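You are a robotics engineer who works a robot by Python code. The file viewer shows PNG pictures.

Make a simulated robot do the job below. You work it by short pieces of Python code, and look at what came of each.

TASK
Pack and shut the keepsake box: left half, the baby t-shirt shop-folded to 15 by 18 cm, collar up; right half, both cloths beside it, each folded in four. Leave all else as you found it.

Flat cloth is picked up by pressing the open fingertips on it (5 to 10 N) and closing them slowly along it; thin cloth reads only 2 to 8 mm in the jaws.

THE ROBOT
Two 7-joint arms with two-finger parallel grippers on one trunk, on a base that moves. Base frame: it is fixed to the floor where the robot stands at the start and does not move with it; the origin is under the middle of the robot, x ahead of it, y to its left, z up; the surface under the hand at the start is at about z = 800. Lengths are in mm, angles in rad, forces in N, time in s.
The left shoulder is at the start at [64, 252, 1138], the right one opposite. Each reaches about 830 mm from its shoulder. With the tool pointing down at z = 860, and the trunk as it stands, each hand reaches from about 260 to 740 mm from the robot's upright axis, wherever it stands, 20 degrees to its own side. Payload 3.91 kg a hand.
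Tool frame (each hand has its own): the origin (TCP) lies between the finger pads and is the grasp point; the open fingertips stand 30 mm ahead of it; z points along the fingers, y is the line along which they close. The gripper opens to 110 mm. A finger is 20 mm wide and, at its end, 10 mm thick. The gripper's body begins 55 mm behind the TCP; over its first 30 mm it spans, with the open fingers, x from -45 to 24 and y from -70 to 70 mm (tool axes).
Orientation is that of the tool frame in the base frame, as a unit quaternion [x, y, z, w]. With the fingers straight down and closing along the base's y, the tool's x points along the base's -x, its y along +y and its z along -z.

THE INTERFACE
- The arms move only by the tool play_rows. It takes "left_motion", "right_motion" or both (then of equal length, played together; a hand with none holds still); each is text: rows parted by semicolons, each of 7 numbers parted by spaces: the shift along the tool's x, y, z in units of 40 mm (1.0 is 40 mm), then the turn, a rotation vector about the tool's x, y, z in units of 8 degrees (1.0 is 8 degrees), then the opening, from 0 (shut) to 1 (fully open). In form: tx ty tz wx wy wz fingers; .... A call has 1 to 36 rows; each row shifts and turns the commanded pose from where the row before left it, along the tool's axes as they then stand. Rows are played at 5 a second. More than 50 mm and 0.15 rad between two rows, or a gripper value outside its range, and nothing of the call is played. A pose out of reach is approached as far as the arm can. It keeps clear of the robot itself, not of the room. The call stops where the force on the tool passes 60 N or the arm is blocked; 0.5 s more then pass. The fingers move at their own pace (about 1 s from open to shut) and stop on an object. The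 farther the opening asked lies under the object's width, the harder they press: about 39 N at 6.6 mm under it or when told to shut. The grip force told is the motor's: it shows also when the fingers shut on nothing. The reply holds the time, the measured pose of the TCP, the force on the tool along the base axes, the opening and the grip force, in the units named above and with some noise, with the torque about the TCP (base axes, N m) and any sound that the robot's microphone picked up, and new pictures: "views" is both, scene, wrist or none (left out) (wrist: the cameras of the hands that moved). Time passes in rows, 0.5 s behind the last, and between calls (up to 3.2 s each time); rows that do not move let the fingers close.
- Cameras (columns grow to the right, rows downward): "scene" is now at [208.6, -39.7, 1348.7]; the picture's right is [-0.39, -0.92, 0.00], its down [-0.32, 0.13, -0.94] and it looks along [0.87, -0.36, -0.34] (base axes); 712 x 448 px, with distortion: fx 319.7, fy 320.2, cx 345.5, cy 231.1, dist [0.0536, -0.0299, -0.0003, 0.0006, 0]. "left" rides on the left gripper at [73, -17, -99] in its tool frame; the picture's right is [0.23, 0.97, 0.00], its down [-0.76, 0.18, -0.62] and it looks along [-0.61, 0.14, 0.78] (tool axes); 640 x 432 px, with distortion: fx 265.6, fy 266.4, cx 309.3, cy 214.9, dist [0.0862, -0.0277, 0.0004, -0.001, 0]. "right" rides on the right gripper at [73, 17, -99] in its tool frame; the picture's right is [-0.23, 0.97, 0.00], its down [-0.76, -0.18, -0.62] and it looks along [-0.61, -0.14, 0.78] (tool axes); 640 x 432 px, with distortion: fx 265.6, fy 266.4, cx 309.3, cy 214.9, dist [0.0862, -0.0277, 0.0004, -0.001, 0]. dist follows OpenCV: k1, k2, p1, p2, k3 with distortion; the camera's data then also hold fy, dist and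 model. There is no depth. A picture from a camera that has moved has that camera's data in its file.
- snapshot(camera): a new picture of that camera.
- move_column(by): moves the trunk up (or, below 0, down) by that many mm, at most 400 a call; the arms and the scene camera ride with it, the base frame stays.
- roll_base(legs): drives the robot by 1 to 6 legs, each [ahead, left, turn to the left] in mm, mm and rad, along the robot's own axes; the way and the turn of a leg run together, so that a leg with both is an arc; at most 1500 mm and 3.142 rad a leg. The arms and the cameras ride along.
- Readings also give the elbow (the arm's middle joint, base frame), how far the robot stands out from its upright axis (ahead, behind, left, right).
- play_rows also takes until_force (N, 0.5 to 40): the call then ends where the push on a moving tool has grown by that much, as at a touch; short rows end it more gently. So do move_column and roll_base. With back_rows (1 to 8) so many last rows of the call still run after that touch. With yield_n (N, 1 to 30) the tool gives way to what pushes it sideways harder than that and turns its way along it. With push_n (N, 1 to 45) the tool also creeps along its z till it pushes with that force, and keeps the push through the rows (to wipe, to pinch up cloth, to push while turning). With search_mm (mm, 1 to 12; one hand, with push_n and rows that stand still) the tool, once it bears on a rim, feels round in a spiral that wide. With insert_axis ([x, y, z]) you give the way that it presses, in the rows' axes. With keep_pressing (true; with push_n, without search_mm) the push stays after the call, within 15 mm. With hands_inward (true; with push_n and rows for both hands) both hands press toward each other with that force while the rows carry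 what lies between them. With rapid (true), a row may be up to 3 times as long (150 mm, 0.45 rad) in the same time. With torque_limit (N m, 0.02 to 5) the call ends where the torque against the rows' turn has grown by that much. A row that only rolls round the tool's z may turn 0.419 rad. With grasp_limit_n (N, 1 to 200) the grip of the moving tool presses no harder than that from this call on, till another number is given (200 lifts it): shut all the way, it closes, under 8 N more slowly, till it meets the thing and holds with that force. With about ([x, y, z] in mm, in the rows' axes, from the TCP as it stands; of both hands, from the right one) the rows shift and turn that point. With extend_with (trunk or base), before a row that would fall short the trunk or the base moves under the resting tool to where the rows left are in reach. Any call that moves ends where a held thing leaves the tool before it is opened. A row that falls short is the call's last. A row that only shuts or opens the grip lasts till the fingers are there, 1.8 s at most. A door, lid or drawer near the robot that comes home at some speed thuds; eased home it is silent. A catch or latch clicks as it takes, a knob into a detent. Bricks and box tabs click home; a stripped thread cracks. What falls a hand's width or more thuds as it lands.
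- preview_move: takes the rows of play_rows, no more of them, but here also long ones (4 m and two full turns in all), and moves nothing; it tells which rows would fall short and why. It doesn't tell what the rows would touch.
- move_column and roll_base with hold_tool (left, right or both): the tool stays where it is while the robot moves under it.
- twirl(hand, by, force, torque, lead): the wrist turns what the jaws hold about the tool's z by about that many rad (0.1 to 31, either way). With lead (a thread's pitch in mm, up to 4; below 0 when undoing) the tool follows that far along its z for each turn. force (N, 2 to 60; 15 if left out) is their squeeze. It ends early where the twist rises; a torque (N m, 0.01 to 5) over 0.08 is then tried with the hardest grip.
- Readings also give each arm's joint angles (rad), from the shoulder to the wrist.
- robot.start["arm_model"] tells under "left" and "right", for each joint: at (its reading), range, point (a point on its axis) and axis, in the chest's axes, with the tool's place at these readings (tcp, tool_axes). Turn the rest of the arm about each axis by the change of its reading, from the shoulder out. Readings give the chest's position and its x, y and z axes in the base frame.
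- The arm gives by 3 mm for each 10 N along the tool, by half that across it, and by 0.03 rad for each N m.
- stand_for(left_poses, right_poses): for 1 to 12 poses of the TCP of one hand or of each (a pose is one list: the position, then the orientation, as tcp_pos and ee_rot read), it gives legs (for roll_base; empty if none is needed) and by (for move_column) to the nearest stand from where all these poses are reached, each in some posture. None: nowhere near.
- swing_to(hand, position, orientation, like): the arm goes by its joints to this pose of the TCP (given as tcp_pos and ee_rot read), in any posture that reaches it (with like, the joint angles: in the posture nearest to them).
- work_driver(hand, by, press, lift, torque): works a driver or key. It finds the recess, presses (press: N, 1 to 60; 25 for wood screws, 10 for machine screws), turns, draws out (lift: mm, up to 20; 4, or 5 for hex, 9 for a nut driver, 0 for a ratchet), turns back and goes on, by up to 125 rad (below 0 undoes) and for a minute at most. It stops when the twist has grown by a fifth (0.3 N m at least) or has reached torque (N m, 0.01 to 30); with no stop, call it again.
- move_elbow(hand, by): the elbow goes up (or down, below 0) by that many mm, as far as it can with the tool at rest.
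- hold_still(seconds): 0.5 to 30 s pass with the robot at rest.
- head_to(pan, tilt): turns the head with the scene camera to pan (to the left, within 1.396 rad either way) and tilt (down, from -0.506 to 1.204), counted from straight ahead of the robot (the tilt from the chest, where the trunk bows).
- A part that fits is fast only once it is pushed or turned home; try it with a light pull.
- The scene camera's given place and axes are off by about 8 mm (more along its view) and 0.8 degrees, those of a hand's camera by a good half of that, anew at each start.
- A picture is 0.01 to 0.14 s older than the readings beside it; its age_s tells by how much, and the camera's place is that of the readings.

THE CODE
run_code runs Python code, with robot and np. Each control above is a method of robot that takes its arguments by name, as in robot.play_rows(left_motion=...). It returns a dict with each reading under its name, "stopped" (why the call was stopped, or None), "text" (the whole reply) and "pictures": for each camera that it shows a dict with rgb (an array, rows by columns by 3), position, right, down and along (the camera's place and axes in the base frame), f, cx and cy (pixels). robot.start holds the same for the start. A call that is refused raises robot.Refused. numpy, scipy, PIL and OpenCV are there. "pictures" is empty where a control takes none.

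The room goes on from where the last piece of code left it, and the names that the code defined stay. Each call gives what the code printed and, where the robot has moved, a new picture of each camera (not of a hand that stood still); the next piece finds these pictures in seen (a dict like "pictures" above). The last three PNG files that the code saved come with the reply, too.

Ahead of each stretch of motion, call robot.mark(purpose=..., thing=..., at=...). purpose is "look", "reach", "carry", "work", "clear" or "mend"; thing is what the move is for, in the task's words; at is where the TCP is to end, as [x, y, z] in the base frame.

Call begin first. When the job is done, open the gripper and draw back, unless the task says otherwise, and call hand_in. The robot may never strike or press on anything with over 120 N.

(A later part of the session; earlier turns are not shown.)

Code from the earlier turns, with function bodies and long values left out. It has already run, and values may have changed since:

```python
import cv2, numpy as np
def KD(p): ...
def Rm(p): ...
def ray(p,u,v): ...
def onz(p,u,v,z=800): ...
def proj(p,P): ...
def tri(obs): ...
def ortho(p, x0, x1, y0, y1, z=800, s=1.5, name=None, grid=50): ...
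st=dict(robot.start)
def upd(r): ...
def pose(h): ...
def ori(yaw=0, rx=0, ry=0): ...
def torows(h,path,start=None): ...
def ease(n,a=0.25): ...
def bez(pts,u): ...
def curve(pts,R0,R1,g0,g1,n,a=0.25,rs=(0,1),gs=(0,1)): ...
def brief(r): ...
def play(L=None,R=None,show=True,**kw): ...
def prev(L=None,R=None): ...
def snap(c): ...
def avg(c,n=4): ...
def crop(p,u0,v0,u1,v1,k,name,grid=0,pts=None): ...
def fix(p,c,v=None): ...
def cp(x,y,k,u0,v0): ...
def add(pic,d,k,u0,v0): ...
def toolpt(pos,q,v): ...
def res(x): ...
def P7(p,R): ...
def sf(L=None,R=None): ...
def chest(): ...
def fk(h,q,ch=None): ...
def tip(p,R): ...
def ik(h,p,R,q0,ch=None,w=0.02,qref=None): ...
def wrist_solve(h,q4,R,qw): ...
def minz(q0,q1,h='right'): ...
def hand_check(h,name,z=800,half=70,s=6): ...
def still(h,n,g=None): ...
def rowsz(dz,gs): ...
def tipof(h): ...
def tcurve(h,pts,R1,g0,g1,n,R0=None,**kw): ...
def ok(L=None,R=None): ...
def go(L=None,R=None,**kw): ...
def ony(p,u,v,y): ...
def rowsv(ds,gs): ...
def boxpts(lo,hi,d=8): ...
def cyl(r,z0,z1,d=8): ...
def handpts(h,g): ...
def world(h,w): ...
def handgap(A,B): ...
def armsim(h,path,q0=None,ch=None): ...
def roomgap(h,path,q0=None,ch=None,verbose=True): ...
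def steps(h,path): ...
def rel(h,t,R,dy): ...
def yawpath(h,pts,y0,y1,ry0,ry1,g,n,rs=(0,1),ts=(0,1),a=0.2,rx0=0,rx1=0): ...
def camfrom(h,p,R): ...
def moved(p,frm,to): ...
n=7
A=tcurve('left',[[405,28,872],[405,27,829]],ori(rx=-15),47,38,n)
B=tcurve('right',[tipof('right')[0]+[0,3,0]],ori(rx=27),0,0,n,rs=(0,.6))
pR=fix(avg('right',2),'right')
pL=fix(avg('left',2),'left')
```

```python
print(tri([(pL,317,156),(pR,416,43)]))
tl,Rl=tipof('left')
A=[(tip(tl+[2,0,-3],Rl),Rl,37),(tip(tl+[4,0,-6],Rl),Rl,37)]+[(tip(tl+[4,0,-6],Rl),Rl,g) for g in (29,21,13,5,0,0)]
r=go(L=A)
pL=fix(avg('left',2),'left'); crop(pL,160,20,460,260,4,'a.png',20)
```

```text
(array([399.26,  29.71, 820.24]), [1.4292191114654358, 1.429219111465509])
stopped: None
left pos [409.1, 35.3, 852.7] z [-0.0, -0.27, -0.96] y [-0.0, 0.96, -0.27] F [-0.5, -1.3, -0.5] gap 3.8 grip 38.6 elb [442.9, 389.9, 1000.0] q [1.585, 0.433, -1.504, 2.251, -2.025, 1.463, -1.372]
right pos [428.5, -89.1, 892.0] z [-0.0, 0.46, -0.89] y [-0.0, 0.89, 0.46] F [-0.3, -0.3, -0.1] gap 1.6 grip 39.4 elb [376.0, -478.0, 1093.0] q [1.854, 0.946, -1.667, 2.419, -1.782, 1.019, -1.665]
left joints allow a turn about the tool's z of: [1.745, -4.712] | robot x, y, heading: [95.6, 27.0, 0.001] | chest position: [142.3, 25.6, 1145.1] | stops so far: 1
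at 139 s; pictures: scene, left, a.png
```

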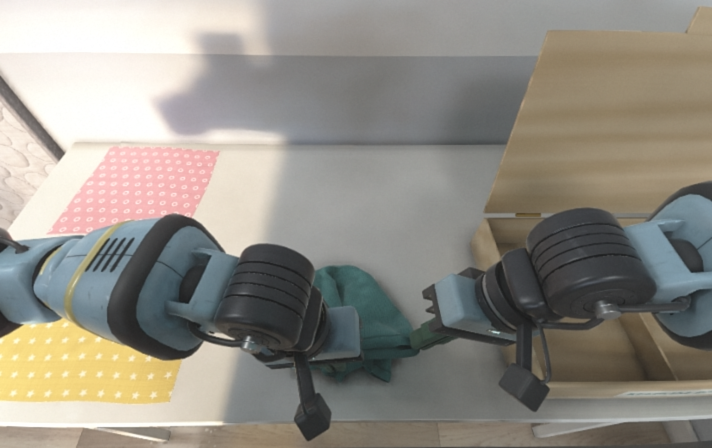

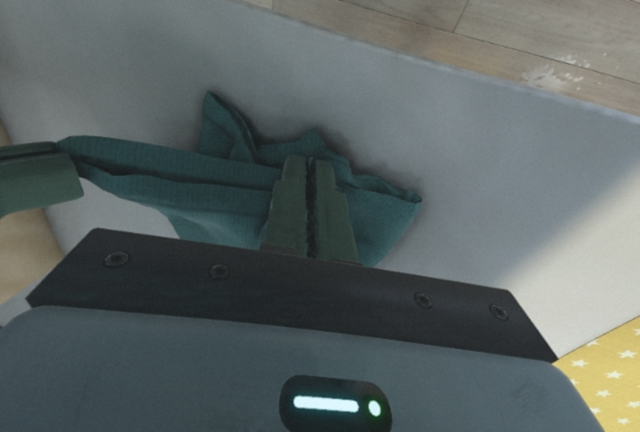

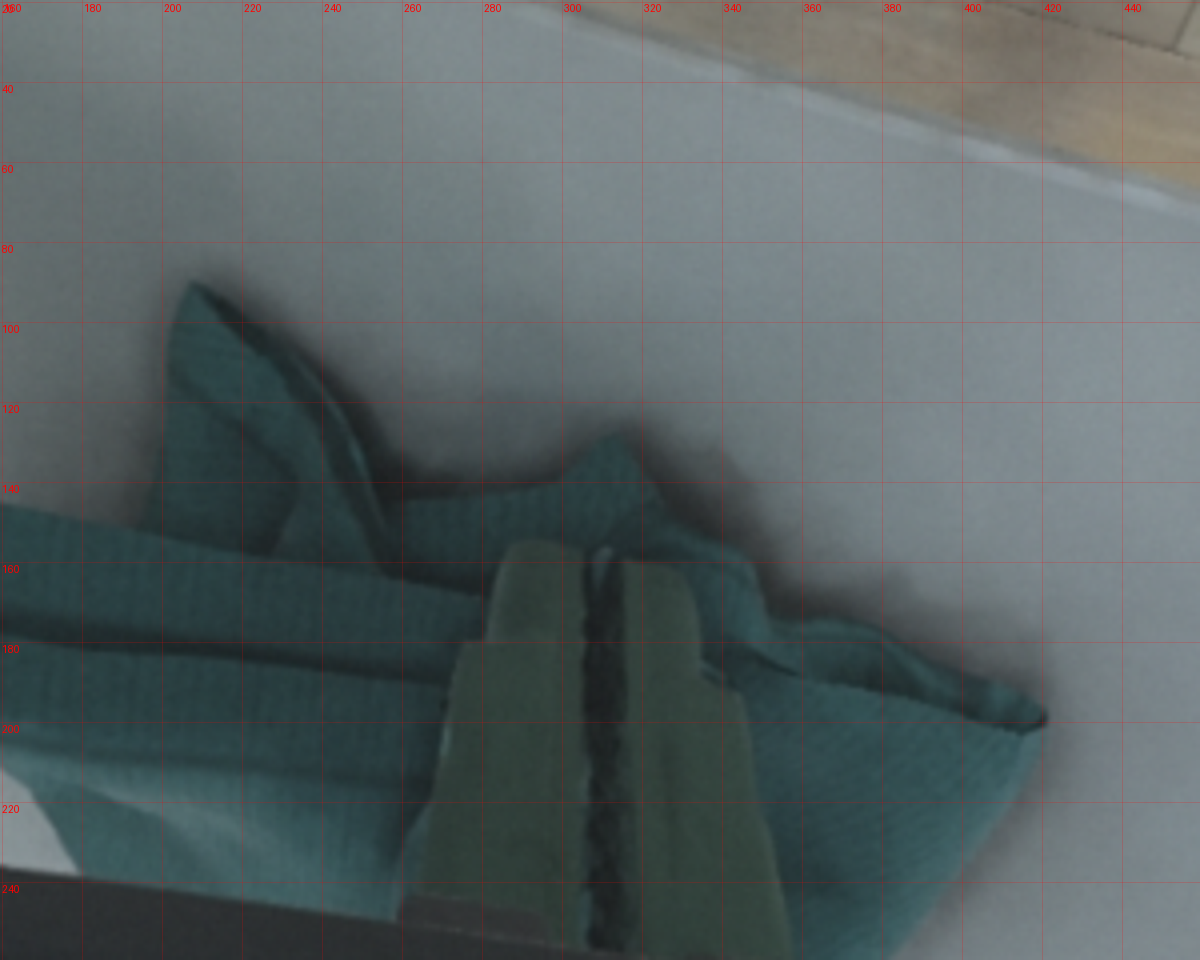

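```python
n=8
A=tcurve('left',[[412,40,875],[450,135,895]],ori(rx=-15),0,0,n)
B=tcurve('right',[[450,-85,895]],ori(rx=18),0,0,n)
robot.mark(purpose='mend',thing='baby t-shirt, spread the hem',at=[450,140,925])
r=go(L=A,R=B,until_force=4)
S=fix(avg('scene'),'scene'); crop(S,200,200,480,420,5,'b.png')
```

```text
stopped: stopped in row 8 (left hand): the force on the tool changed by as much as was asked; the commanded pose now lies on the row's line, as far along as the tool got
left pos [444.2, 128.5, 921.1] z [-0.0, -0.26, -0.97] y [-0.0, 0.97, -0.26] F [-1.1, -4.8, -0.7] gap 3.8 grip 38.7 elb [412.0, 481.0, 1056.1] q [1.7, 0.74, -1.332, 2.347, -1.74, 1.484, -1.581]
right pos [447.3, -92.0, 920.8] z [0.01, 0.33, -0.94] y [0.0, 0.94, 0.33] F [0.7, 3.3, -0.1] gap 1.6 grip 38.7 elb [399.2, -459.1, 1117.1] q [1.958, 0.862, -1.625, 2.372, -1.677, 1.194, -1.625]
left joints allow a turn about the tool's z of: [1.396, -4.712] | right joints allow a turn about the tool's z of: [4.538, -1.396] | robot x, y, heading: [95.6, 27.0, 0.001] | chest position: [142.1, 25.7, 1146.2] | stops so far: 1 | stopped in row 8 (left hand): the force on the tool changed by as much as was asked; the commanded pose now lies on the row's line, as far along as the tool got
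at 146 s; pictures: scene, right, left, b.png
```

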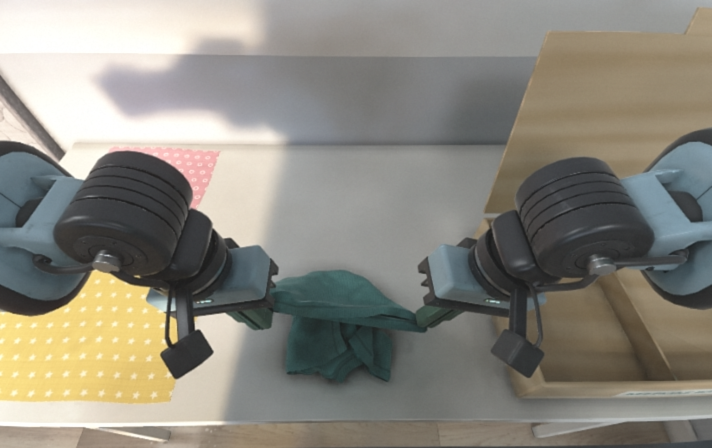

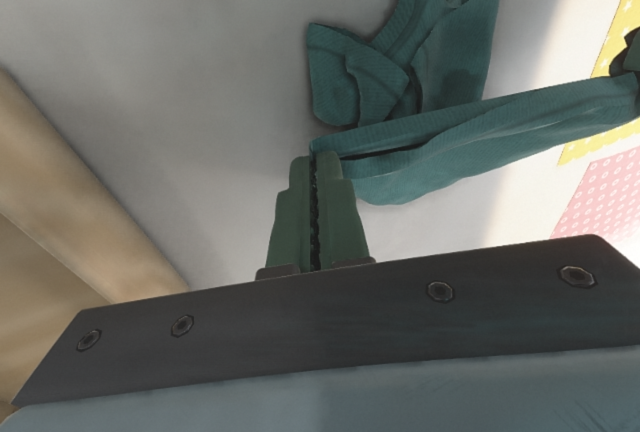

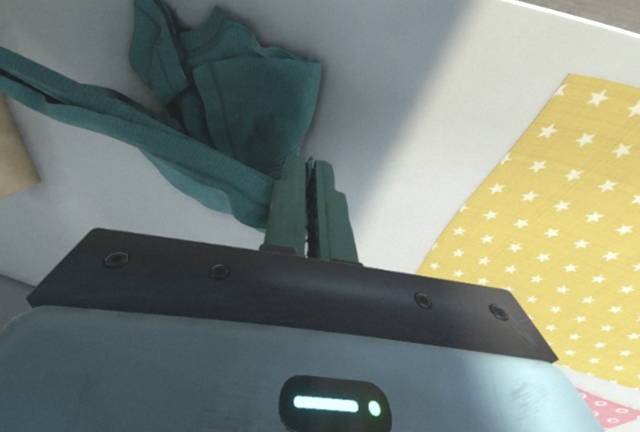

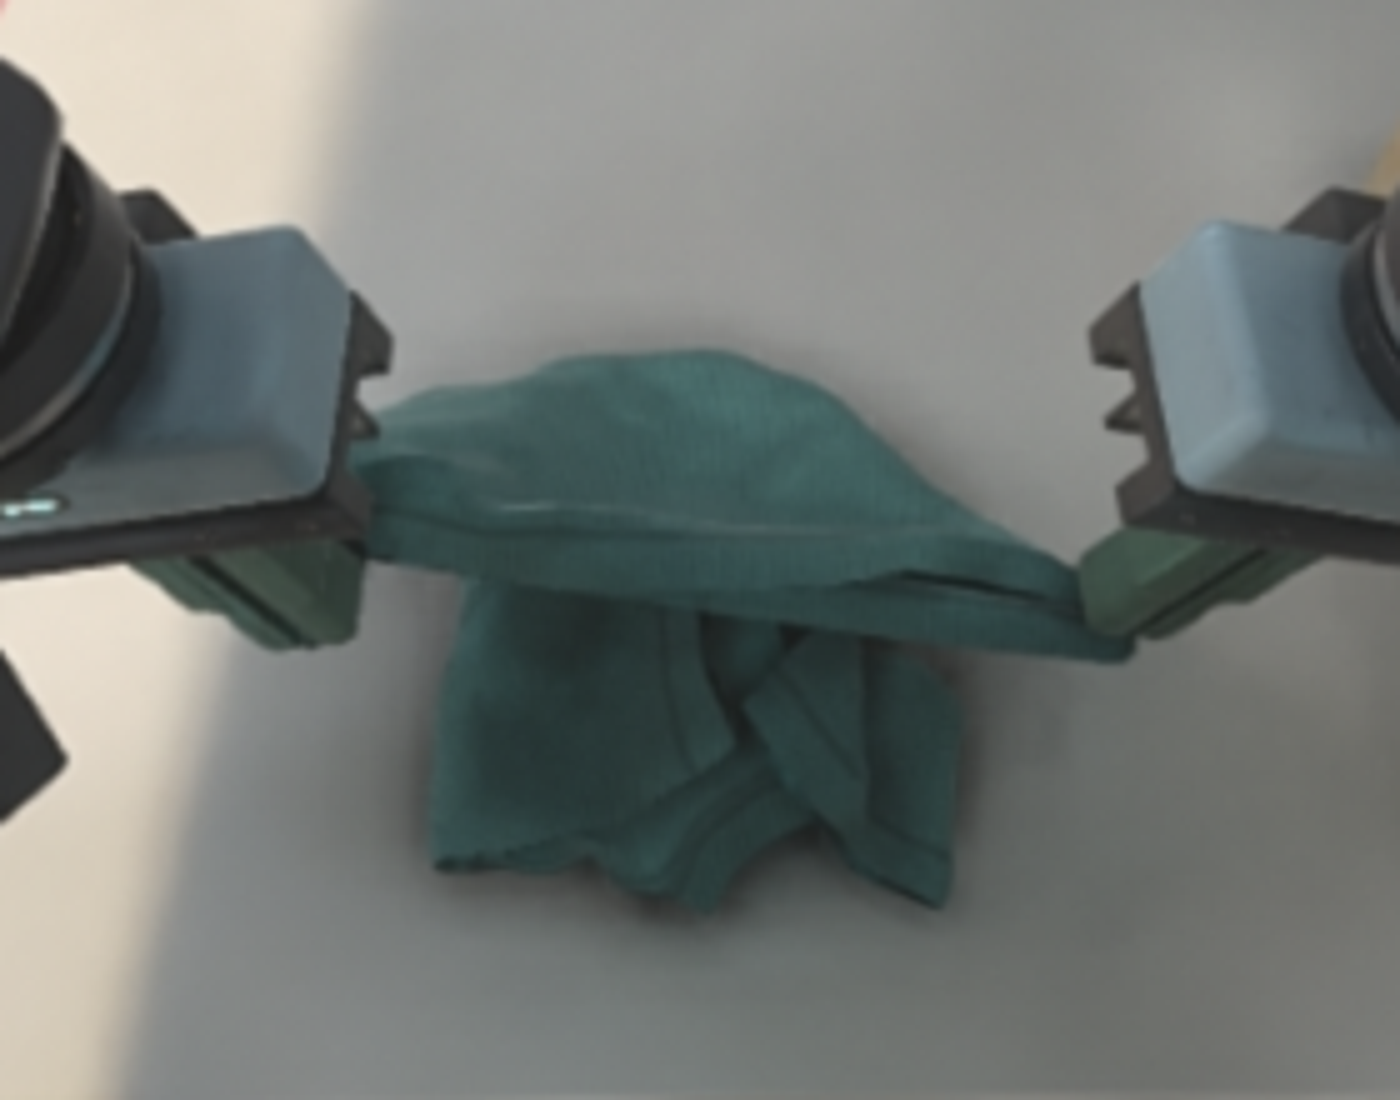

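```python
n=14
A=tcurve('left',[[500,128,930],[520,130,1060],[450,130,1175]],ori(rx=-10,ry=-15),0,0,n)
B=tcurve('right',[[500,-70,930],[520,-68,1060],[450,-68,1175]],ori(rx=10,ry=-15),0,0,n)
print(handgap(A,B),[round(float(np.linalg.norm(a[0]+a[1].apply([0,0,30])-b[0]-b[1].apply([0,0,30])))) for a,b in zip(A,B)]); roomgap('right',B); roomgap('left',A)
robot.mark(purpose='mend',thing='baby t-shirt, hang it open',at=A[-1][0].round().tolist())
r=go(L=A,R=B)
```

```text
[118. 115. 113. 110. 107. 104. 102. 100.  97.  95.  93.  92.  90.  90.] [202, 201, 200, 200, 199, 199, 198, 198, 198, 198, 198, 198, 198, 198]
right hand-lid 152 hand-box 95 arm-lid 180 arm-box 175 lowest 895 ikerr 0.0 q end [ 2.58  0.64 -1.27  2.14 -1.12  1.65 -1.54] elbow [ 400. -401. 1292.]
left hand-lid 334 hand-box 320 arm-lid 409 arm-box 413 lowest 895 ikerr 0.0 q end [ 2.34  0.58 -1.    2.15 -1.2   1.87 -1.47] elbow [ 433.  439. 1241.]
PREVIEW: left hand would fall short: row 12, 13, 14 (row 12: the arm would meet the robot's body; short by 11.0 mm and 0.017 rad; the last pose is in reach with the trunk moved by 50.0 mm; with extend_with the robot looks for a place from which the rows are in reach)
right hand would fall short: row 12, 13, 14 (row 12: the arm would meet the robot's body; short by 9.0 mm and 0.017 rad; the last pose is in reach with the trunk moved by 50.0 mm; with extend_with the robot looks for a place from which the rows are in reach)
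Traceback (most recent call last):
  File "code69", line 7, in <module>
    r=go(L=A,R=B)
  File "code29", line 10, in go
    if not ok(L,R): raise SystemExit('not played')
                    ^^^^^^^^^^^^^^^^^^^^^^^^^^^^^^
SystemExit: not played
at 146 s; pictures: scene
```

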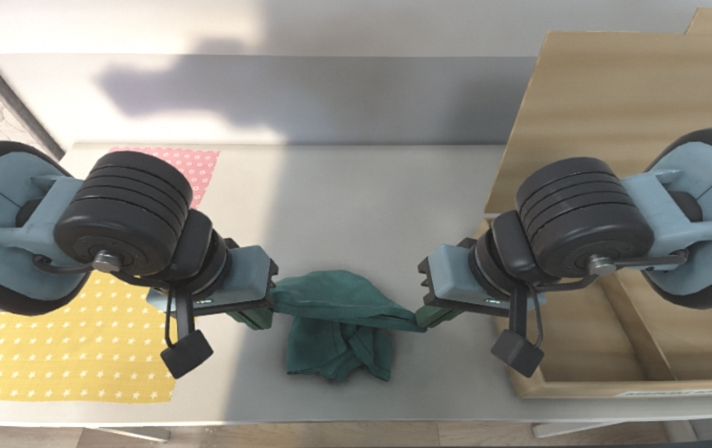

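```python
A=tcurve('left',[[500,128,930],[530,130,1060],[505,130,1170]],ori(rx=-10,ry=-8),0,0,n)
B=tcurve('right',[[500,-70,930],[530,-68,1060],[505,-68,1170]],ori(rx=10,ry=-8),0,0,n)
roomgap('right',B); roomgap('left',A)
r=go(L=A,R=B)
S=fix(avg('scene'),'scene'); crop(S,150,20,560,400,3,'b.png')
```

```text
right hand-lid 146 hand-box 94 arm-lid 174 arm-box 175 lowest 895 ikerr 0.0 q end [ 2.5   0.6  -1.32  1.92 -1.13  1.69 -1.72] elbow [ 418. -389. 1274.]
left hand-lid 330 hand-box 320 arm-lid 404 arm-box 412 lowest 895 ikerr 0.0 q end [ 2.28  0.55 -1.05  1.92 -1.24  1.9  -1.66] elbow [ 444.  430. 1224.]
stopped: None
left pos [499.8, 134.3, 1199.6] z [0.14, -0.17, -0.98] y [0.02, 0.99, -0.17] F [-0.8, -3.3, -1.0] gap 3.8 grip 39.3 elb [424.0, 443.2, 1257.2] q [2.428, 0.6, -1.229, 1.925, -1.162, 1.766, -1.703]
right pos [501.7, -71.0, 1198.7] z [0.14, 0.17, -0.98] y [-0.03, 0.99, 0.17] F [0.2, 2.5, 0.0] gap 1.6 grip 39.0 elb [420.0, -386.1, 1275.0] q [2.503, 0.588, -1.328, 1.909, -1.131, 1.698, -1.723]
left joints allow a turn about the tool's z of: [1.396, -4.887] | right joints allow a turn about the tool's z of: [4.887, -1.396] | robot x, y, heading: [95.6, 27.0, 0.001] | chest position: [142.2, 25.7, 1145.9] | stops so far: 1
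at 150 s; pictures: scene, right, left, b.png
```

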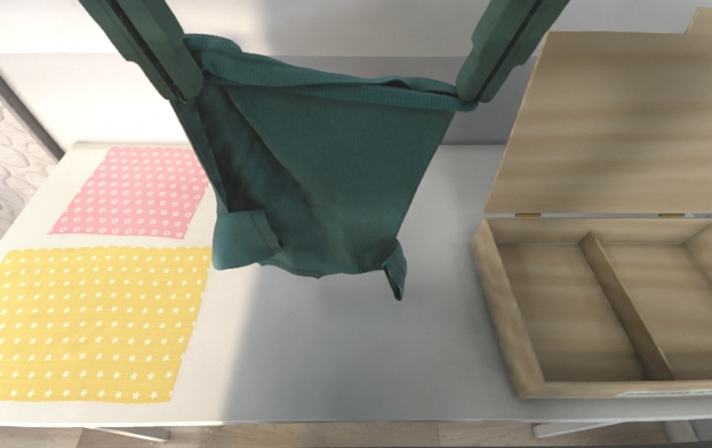

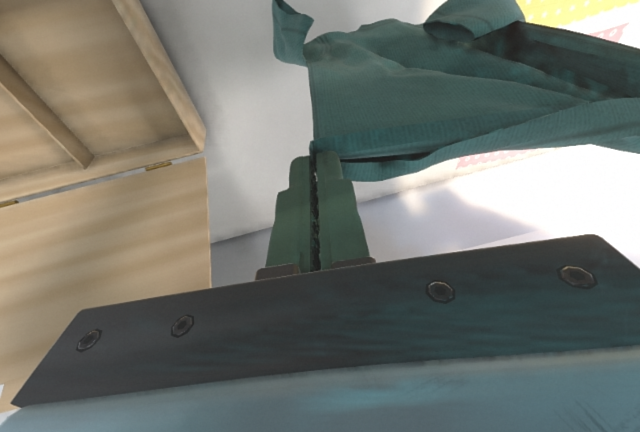

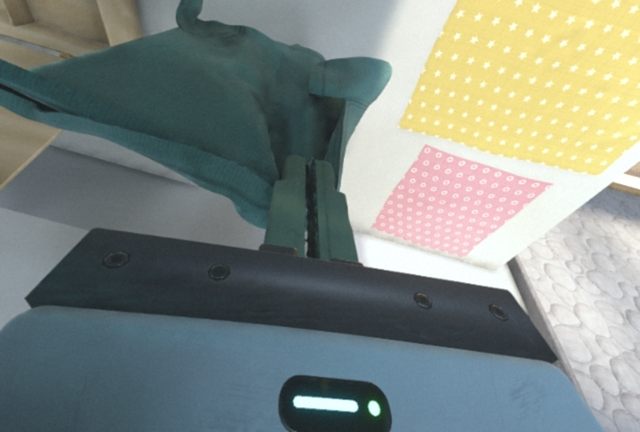

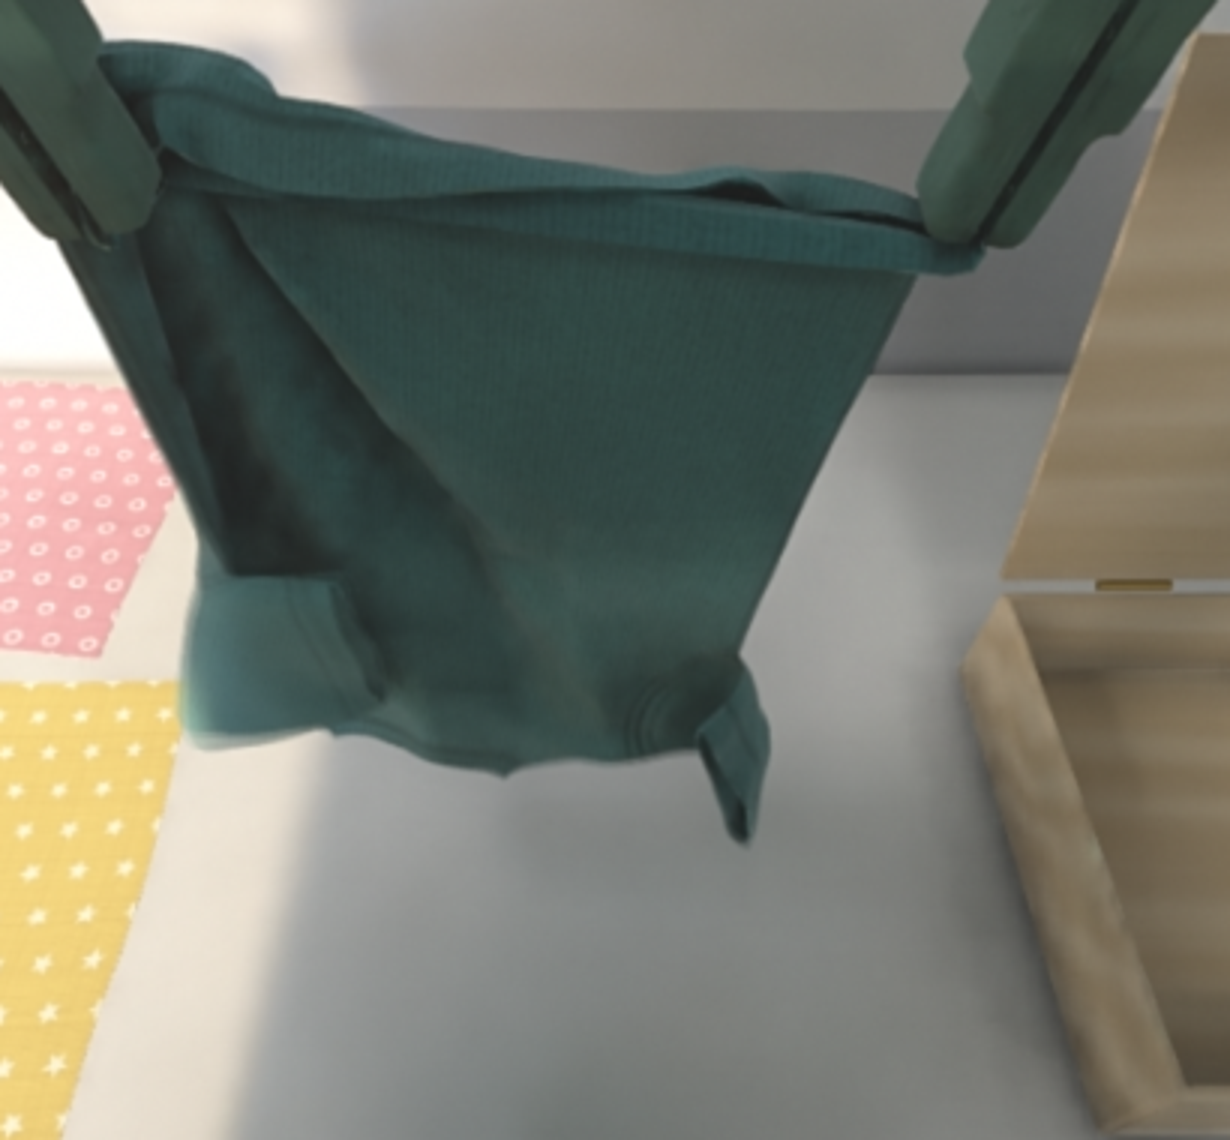

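```python
robot.mark(purpose='mend',thing='baby t-shirt, lay it out front down',at=[720,130,845])
r=upd(robot.roll_base(legs=[[-165,10,0]])); brief(r)
tl,_=tipof('left'); tr,_=tipof('right'); print(tl,tr)
n=12; YL,YR=141,-55
A=tcurve('left',[[335,YL,1090],[400,YL,1075],[530,YL,1020]],ori(rx=-10,ry=-8),0,0,n)
B=tcurve('right',[[335,YR,1090],[400,YR,1075],[530,YR,1020]],ori(rx=0,ry=-8),0,0,n)
r=go(L=A,R=B)
```

```text
stopped: None
left pos [333.2, 142.8, 1198.9] z [0.14, -0.17, -0.98] y [0.03, 0.99, -0.17] F [-0.9, -3.3, -1.2] gap 3.8 grip 39.4 elb [258.1, 452.1, 1256.1] q [2.428, 0.6, -1.229, 1.927, -1.162, 1.766, -1.703]
right pos [335.0, -63.2, 1198.5] z [0.14, 0.17, -0.98] y [-0.03, 0.99, 0.17] F [0.5, 2.1, 0.0] gap 1.6 grip 38.3 elb [252.1, -378.1, 1275.0] q [2.503, 0.59, -1.326, 1.909, -1.131, 1.698, -1.723]
robot x, y, heading: [-73.0, 31.4, -0.002] | chest position: [-24.2, 34.6, 1145.8] | stops so far: 1
[ 337.34  137.7  1169.63] [ 339.08  -58.16 1169.21]
stopped: None
left pos [524.8, 146.0, 1049.3] z [0.13, -0.17, -0.98] y [0.02, 0.99, -0.17] F [-1.1, -3.2, -1.3] gap 3.8 grip 38.9 elb [302.0, 407.1, 1172.1] q [2.131, 0.457, -1.422, 1.405, -1.529, 1.553, -2.196]
right pos [524.9, -54.4, 1050.4] z [0.14, 0.0, -0.99] y [-0.0, 1.0, -0.0] F [0.6, 1.9, 0.1] gap 1.6 grip 38.7 elb [310.2, -297.0, 1201.9] q [2.238, 0.332, -1.578, 1.333, -1.52, 1.595, -2.143]
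left joints allow a turn about the tool's z of: [0.698, -5.236] | right joints allow a turn about the tool's z of: [5.061, -0.873] | robot x, y, heading: [-73.2, 31.4, -0.002] | chest position: [-25.6, 34.9, 1146.7] | stops so far: 1
at 157 s; pictures: scene, right, left
```

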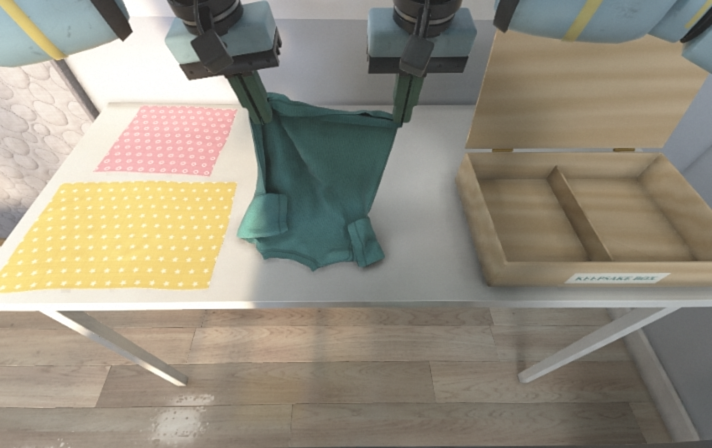

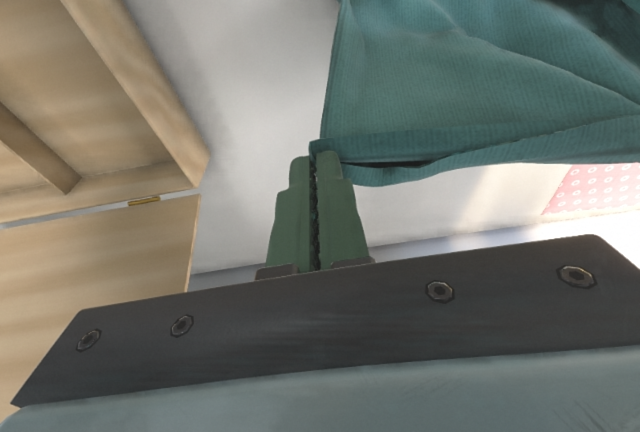

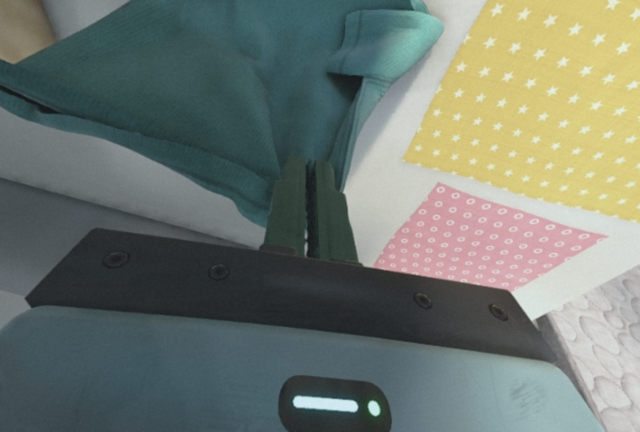

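```python
r=upd(robot.roll_base(legs=[[215,30,0]],hold_tool='both')); brief(r)
n=12
A=tcurve('left',[[640,YL+4,930],[728,YL+6,820]],ori(rx=-10,ry=0),0,0,n)
B=tcurve('right',[[640,YR+4,930],[728,YR+6,818]],ori(rx=-4,ry=0),0,0,n)
print(handgap(A,B)); o=roomgap('right',B)
if o[:,2].min()>15: r=go(L=A,R=B)
S=fix(avg('scene'),'scene'); ortho(S,340,820,-230,300,z=803,s=2.2,name='o1.png');
```

```text
stopped: None
left pos [527.8, 147.1, 1048.8] z [0.14, -0.17, -0.98] y [0.02, 0.98, -0.17] F [-1.0, -3.3, -1.0] gap 3.8 grip 39.0 elb [494.1, 484.0, 1182.1] q [2.175, 0.607, -1.375, 2.227, -1.463, 1.552, -1.517]
right pos [528.7, -52.8, 1049.9] z [0.14, 0.01, -0.99] y [-0.01, 1.0, 0.01] F [0.6, 2.3, 0.1] gap 1.6 grip 39.2 elb [484.9, -360.8, 1218.1] q [2.321, 0.644, -1.517, 2.234, -1.395, 1.606, -1.545]
robot x, y, heading: [149.4, 66.0, 0.005] | chest position: [192.4, 64.8, 1145.8] | stops so far: 1
[71. 70. 70. 69. 69. 68. 68. 67. 66. 65. 65. 65.]
right hand-lid 100 hand-box 129 arm-lid 28 arm-box 149 lowest 817 ikerr 0.0 q end [ 1.95  0.33 -1.75  1.29 -1.63  1.41 -2.16] elbow [ 535. -265. 1104.]
stopped: None
left pos [726.5, 152.2, 849.0] z [-0.0, -0.18, -0.98] y [0.0, 0.98, -0.18] F [-0.9, -2.6, -0.6] gap 3.8 grip 38.8 elb [521.0, 414.1, 1070.0] q [1.822, 0.379, -1.534, 1.314, -1.644, 1.333, -2.229]
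right pos [727.5, -46.7, 847.8] z [-0.01, -0.07, -1.0] y [-0.0, 1.0, -0.07] F [0.6, 2.1, 0.1] gap 1.6 grip 39.5 elb [534.0, -264.9, 1102.1] q [1.944, 0.328, -1.735, 1.286, -1.639, 1.422, -2.164]
left joints allow a turn about the tool's z of: [0.698, -5.236] | right joints allow a turn about the tool's z of: [5.236, -0.698] | robot x, y, heading: [149.4, 66.0, 0.005] | chest position: [192.3, 65.3, 1146.2] | stops so far: 1
at 165 s; pictures: scene, right, left, o1.png
```

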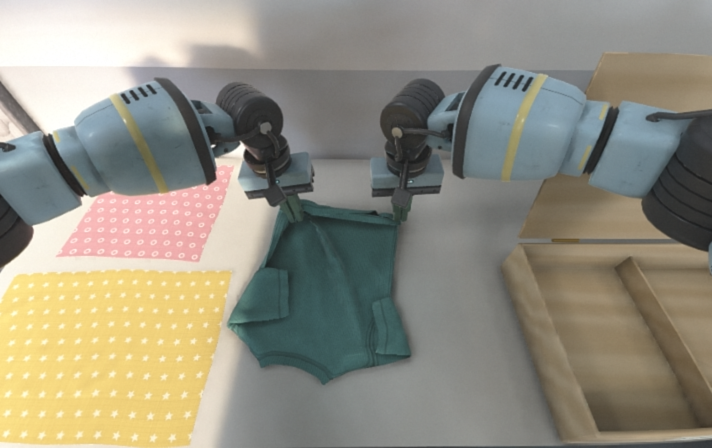

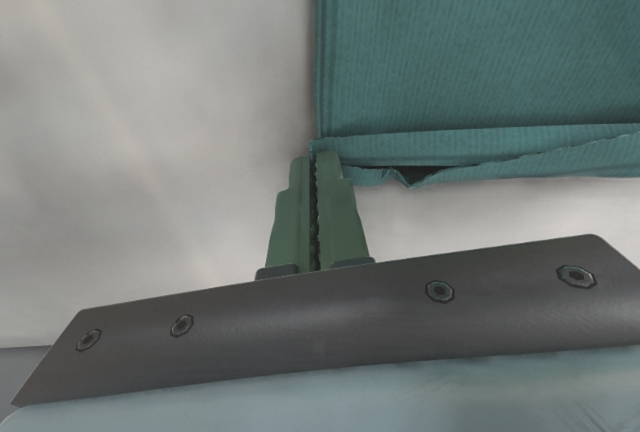

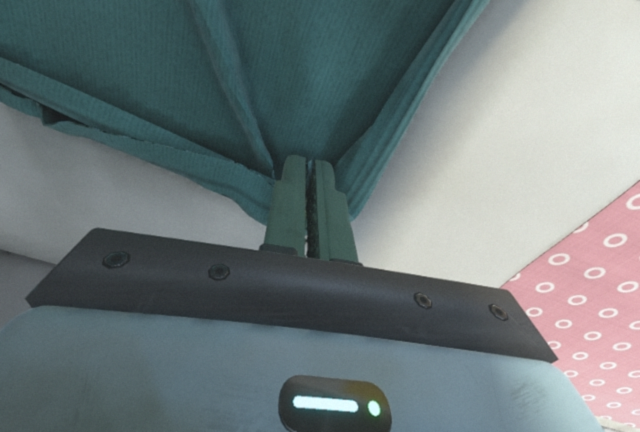

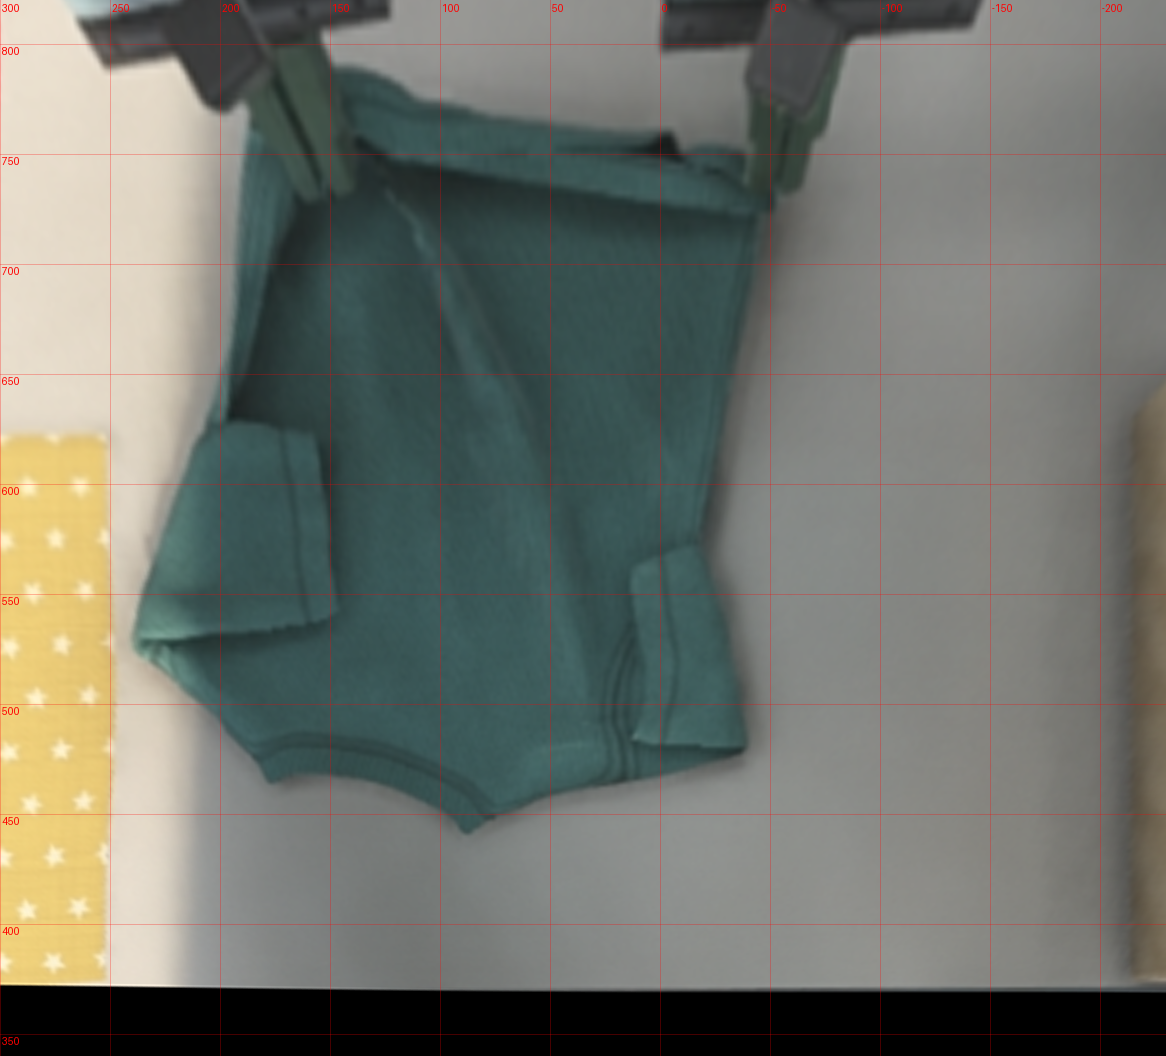

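```python
tl,Rl=tipof('left'); tr,Rr=tipof('right')
def rel2(h,t,R,d1,d2,d3,R1,g=22):
    return [(tip(t+np.array(d1)*.5,R),R,0),(tip(t+d1,R),R,0),(tip(t+d1+np.array(d2)*.15,R),R,10),(tip(t+d1+np.array(d2)*.4,R),R,g)]+tcurve(h,[t+d1+np.array(d2)*.4,t+d1+d2,t+d1+d2+d3],R1,g,g+4,4,R0=R)
A=rel2('left',tl,Rl,[16,4,16],[26,26,0],[4,8,36],ori(rx=-10))
B=rel2('right',tr,Rr,[12,6,14],[24,0,0],[4,0,36],ori(rx=-8,ry=-6))
o=roomgap('right',B); print(handgap(A,B))
robot.mark(purpose='clear',thing='baby t-shirt, hem',at=A[-1][0].round().tolist())
if o[:,2].min()>15: r=go(L=A,R=B)
S=fix(avg('scene'),'scene'); ortho(S,380,860,-230,300,z=801,s=2.2,name='o1.png');
```

```text
right hand-lid 120 hand-box 139 arm-lid 30 arm-box 155 lowest 824 ikerr 0.0 q end [ 2.03  0.25 -1.74  1.19 -1.68  1.47 -2.17] elbow [ 541. -240. 1131.]
[63. 62. 66. 73. 78. 85. 87. 88.]
stopped: None
left pos [773.5, 190.4, 901.8] z [0.0, -0.17, -0.99] y [-0.01, 0.99, -0.17] F [-0.5, -0.8, -0.4] gap 25.4 grip 0.1 elb [528.0, 407.9, 1098.9] q [1.909, 0.361, -1.487, 1.117, -1.573, 1.44, -2.398]
right pos [764.0, -40.1, 897.3] z [0.11, -0.14, -0.98] y [0.02, 0.99, -0.14] F [-0.2, 0.3, -0.1] gap 25.9 grip 0.1 elb [541.1, -241.0, 1130.1] q [2.032, 0.258, -1.735, 1.197, -1.684, 1.466, -2.168]
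left joints allow a turn about the tool's z of: [0.524, -5.411] | right joints allow a turn about the tool's z of: [5.236, -0.698] | robot x, y, heading: [149.4, 66.0, 0.005] | chest position: [192.2, 65.0, 1146.2] | stops so far: 1
at 167 s; pictures: scene, right, left, o1.png
```

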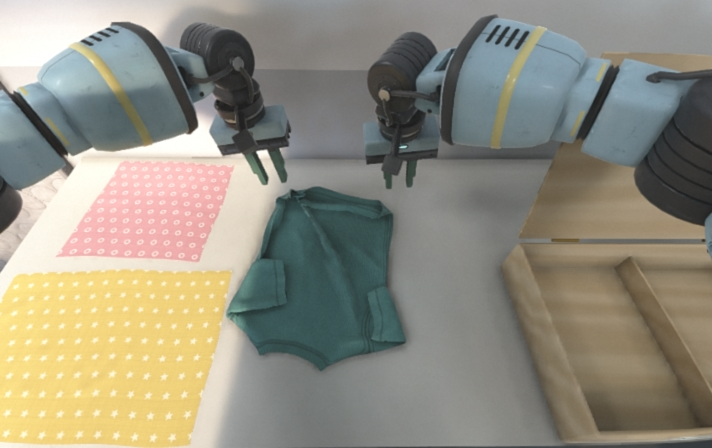

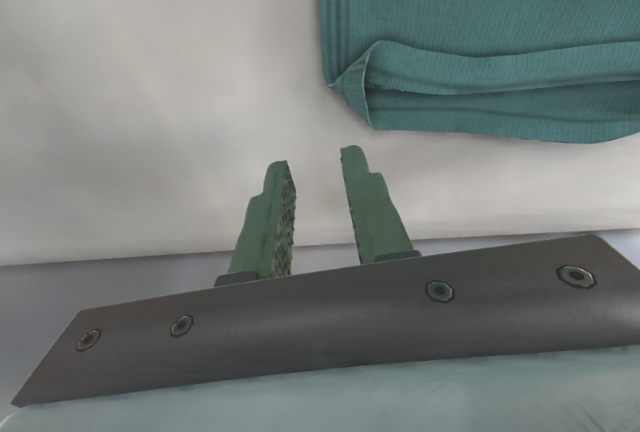

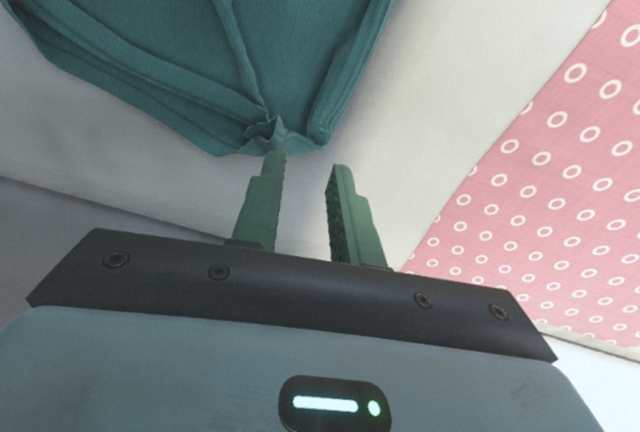

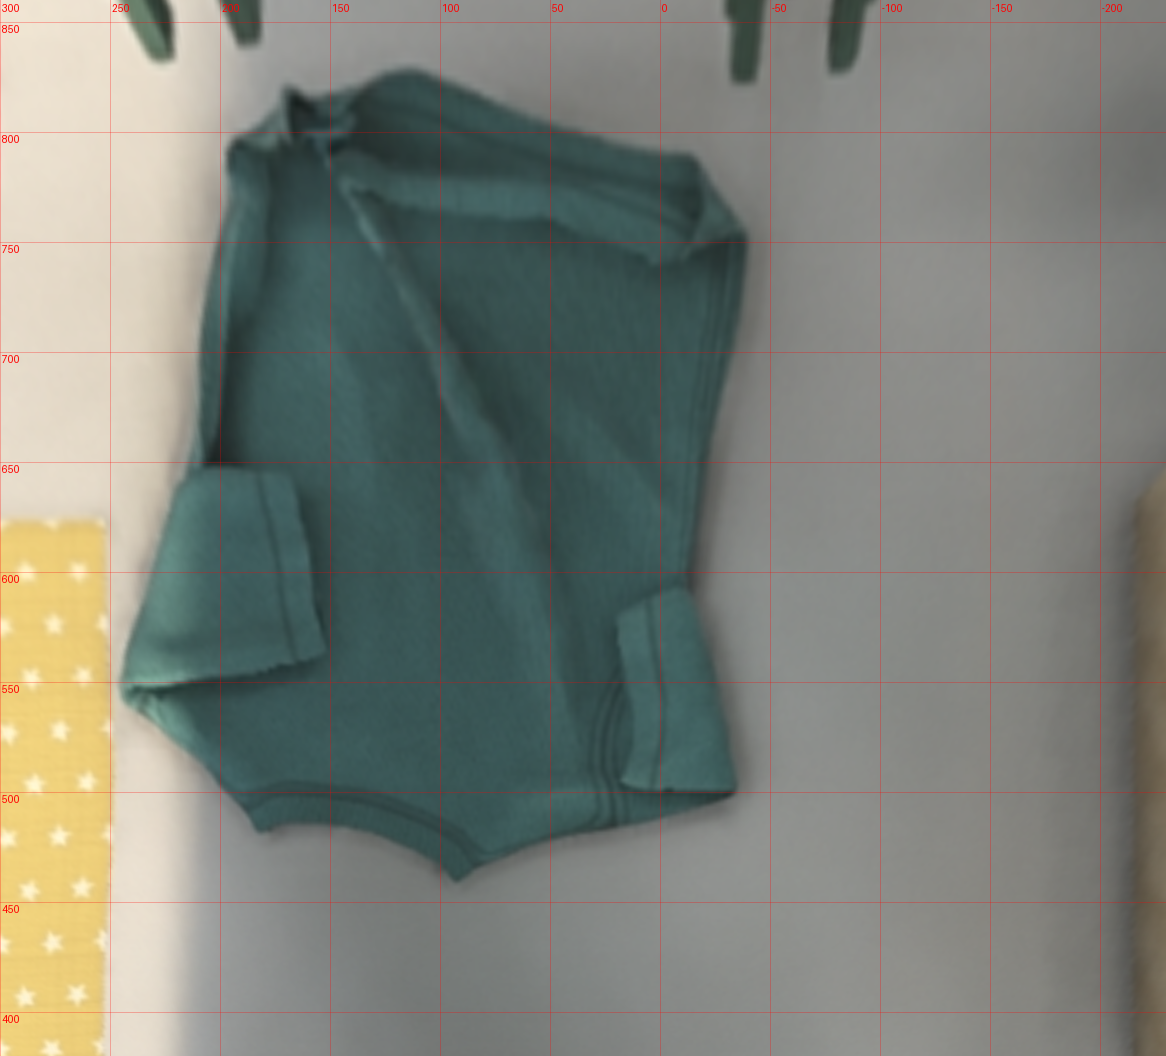

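```python
n=13
GLs=ori(yaw=-13,rx=-3); GRs=ori(yaw=-13,rx=3)
A=tcurve('left',[[680,205,900],[541,211,900],[541,211,826]],GLs,26,26,n)
B=tcurve('right',[[660,0,900],[499,38,900],[499,38,822]],GRs,26,26,n)
print(handgap(A,B)); roomgap('right',B)
robot.mark(purpose='mend',thing='baby t-shirt, both shoulders',at=[541,211,832])
r=go(L=A,R=B)
pL=hand_check('left','a.png',z=803); pR=hand_check('right','b.png',z=802)
```

```text
[87. 85. 81. 77. 72. 67. 63. 58. 54. 50. 47. 47. 47.]
right hand-lid 131 hand-box 171 arm-lid 46 arm-box 154 lowest 821 ikerr 0.0 q end [ 1.91  0.37 -1.76  2.1  -1.81  1.38 -1.15] elbow [ 530. -277. 1090.]
stopped: None
left pos [541.1, 212.3, 856.0] z [0.0, -0.05, -1.0] y [0.22, 0.97, -0.05] F [-0.2, -0.2, -0.2] gap 25.4 grip 0.1 elb [469.0, 521.0, 1081.0] q [1.847, 0.74, -1.649, 2.155, -1.801, 1.424, -1.941]
right pos [498.7, 38.2, 852.1] z [0.0, 0.05, -1.0] y [0.23, 0.97, 0.05] F [-0.2, 0.0, 0.3] gap 25.9 grip 0.1 elb [532.0, -273.9, 1093.9] q [1.929, 0.358, -1.768, 2.103, -1.792, 1.372, -1.133]
left joints allow a turn about the tool's z of: [1.047, -5.061] | right joints allow a turn about the tool's z of: [4.363, -1.92] | robot x, y, heading: [149.4, 66.0, 0.005] | chest position: [192.7, 64.9, 1144.3] | stops so far: 1
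at 170 s; pictures: scene, right, left, a.png, b.png
```

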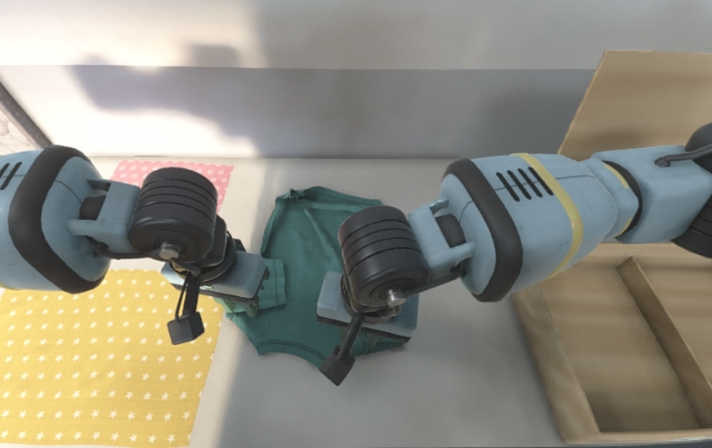

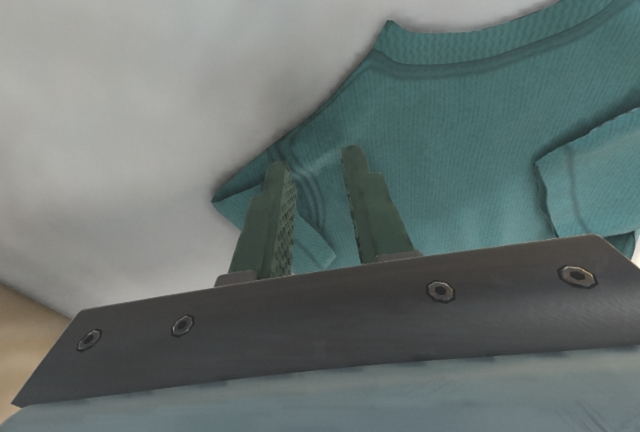

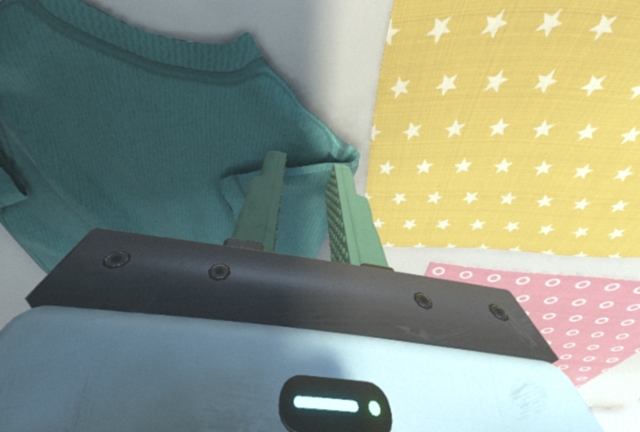

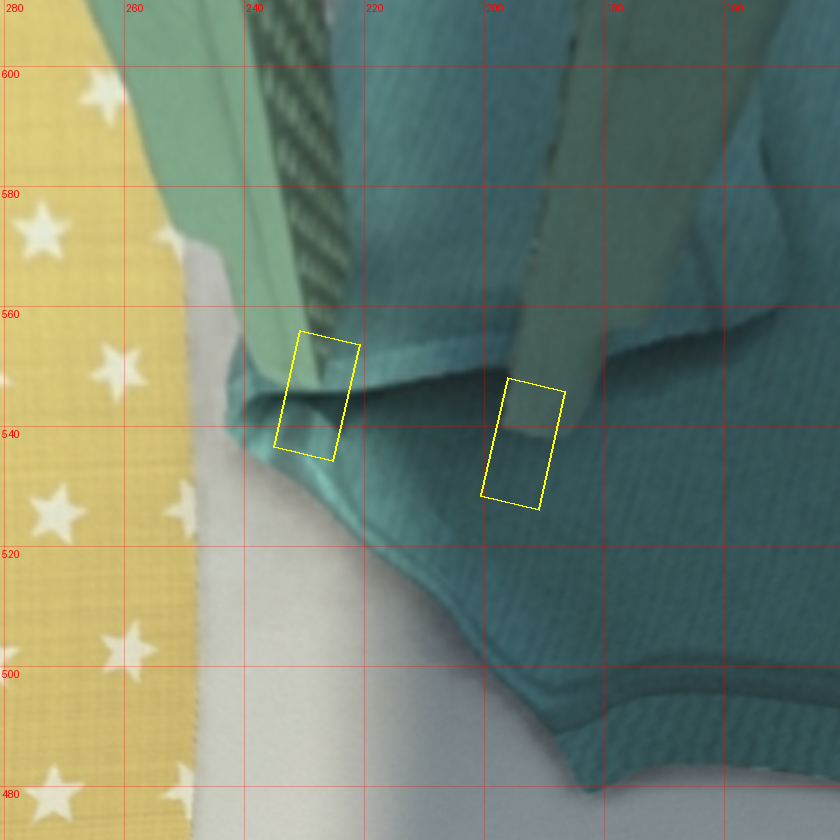

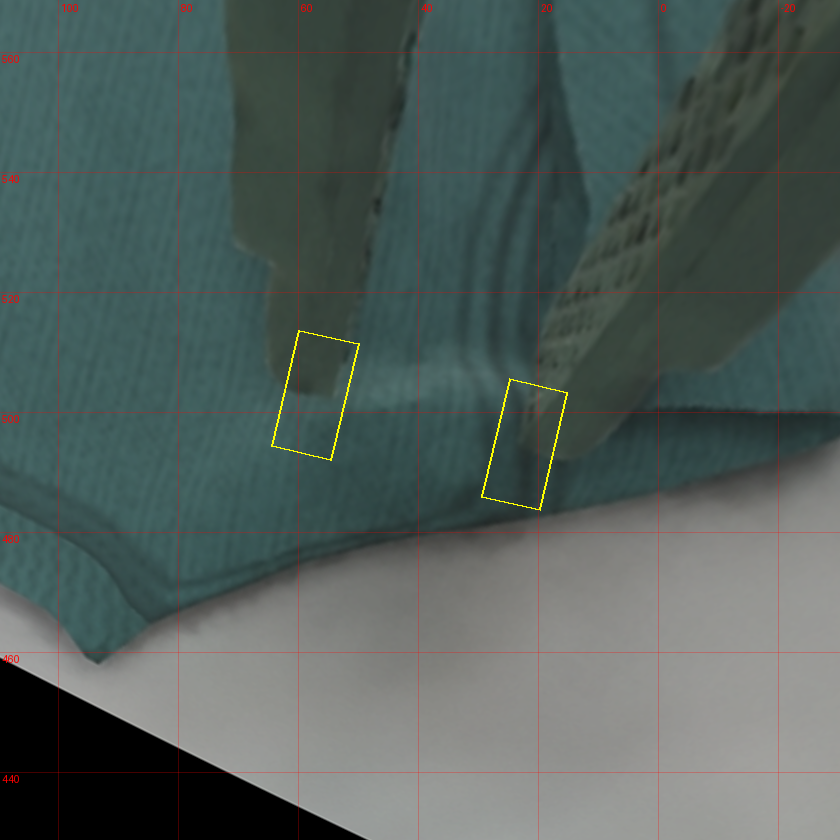

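```python
A=tcurve('left',[[532,205,809]],GLs,26,26,3); B=tcurve('right',[[497,41,808]],GRs,26,26,3); A+=[A[-1]]*3; B+=[B[-1]]*3
r=go(L=A,R=B,push_n=7)
if min(st['left_ft_force'][2],st['right_ft_force'][2])>4:
    r=upd(robot.play_rows(left_motion=rowsv([(0,-1.6,0)]*5,[21,16,11,5,0,0]),right_motion=rowsv([(0,1.6,0)]*5,[21,16,11,5,0,0]),push_n=7)); brief(r)
print(tipof('left')[0],tipof('right')[0])
```

```text
stopped: None
left pos [532.8, 206.4, 834.1] z [0.01, -0.05, -1.0] y [0.22, 0.97, -0.05] F [1.2, 0.2, 7.0] gap 25.4 grip 0.6 elb [470.1, 514.8, 1068.0] q [1.801, 0.717, -1.677, 2.157, -1.871, 1.405, -1.908]
right pos [497.4, 39.1, 832.8] z [0.0, 0.04, -1.0] y [0.23, 0.97, 0.04] F [0.2, -1.1, 8.8] gap 25.9 grip 0.9 elb [531.1, -269.8, 1082.1] q [1.895, 0.346, -1.798, 2.079, -1.84, 1.358, -1.133]
left joints allow a turn about the tool's z of: [1.047, -5.236] | right joints allow a turn about the tool's z of: [4.363, -1.92] | robot x, y, heading: [149.4, 66.0, 0.005] | chest position: [191.7, 64.9, 1144.2] | stops so far: 1
stopped: None
left pos [530.3, 199.2, 833.5] z [0.0, -0.06, -1.0] y [0.23, 0.97, -0.05] F [0.5, 1.1, 6.9] gap 2.4 grip 39.5 elb [472.8, 510.0, 1065.8] q [1.796, 0.7, -1.674, 2.154, -1.868, 1.403, -1.895]
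right pos [499.0, 46.1, 832.3] z [0.0, 0.05, -1.0] y [0.22, 0.97, 0.05] F [-0.7, -1.5, 6.9] gap 4.3 grip 5.2 elb [532.0, -264.8, 1079.9] q [1.892, 0.328, -1.792, 2.061, -1.838, 1.354, -1.14]
left joints allow a turn about the tool's z of: [1.047, -5.236] | right joints allow a turn about the tool's z of: [4.363, -1.92] | robot x, y, heading: [149.4, 66.0, 0.005] | chest position: [191.8, 65.0, 1144.2] | stops so far: 1
[530.41 197.5  803.55] [499.05  47.66 802.34]
at 173 s; pictures: scene, right, left
```

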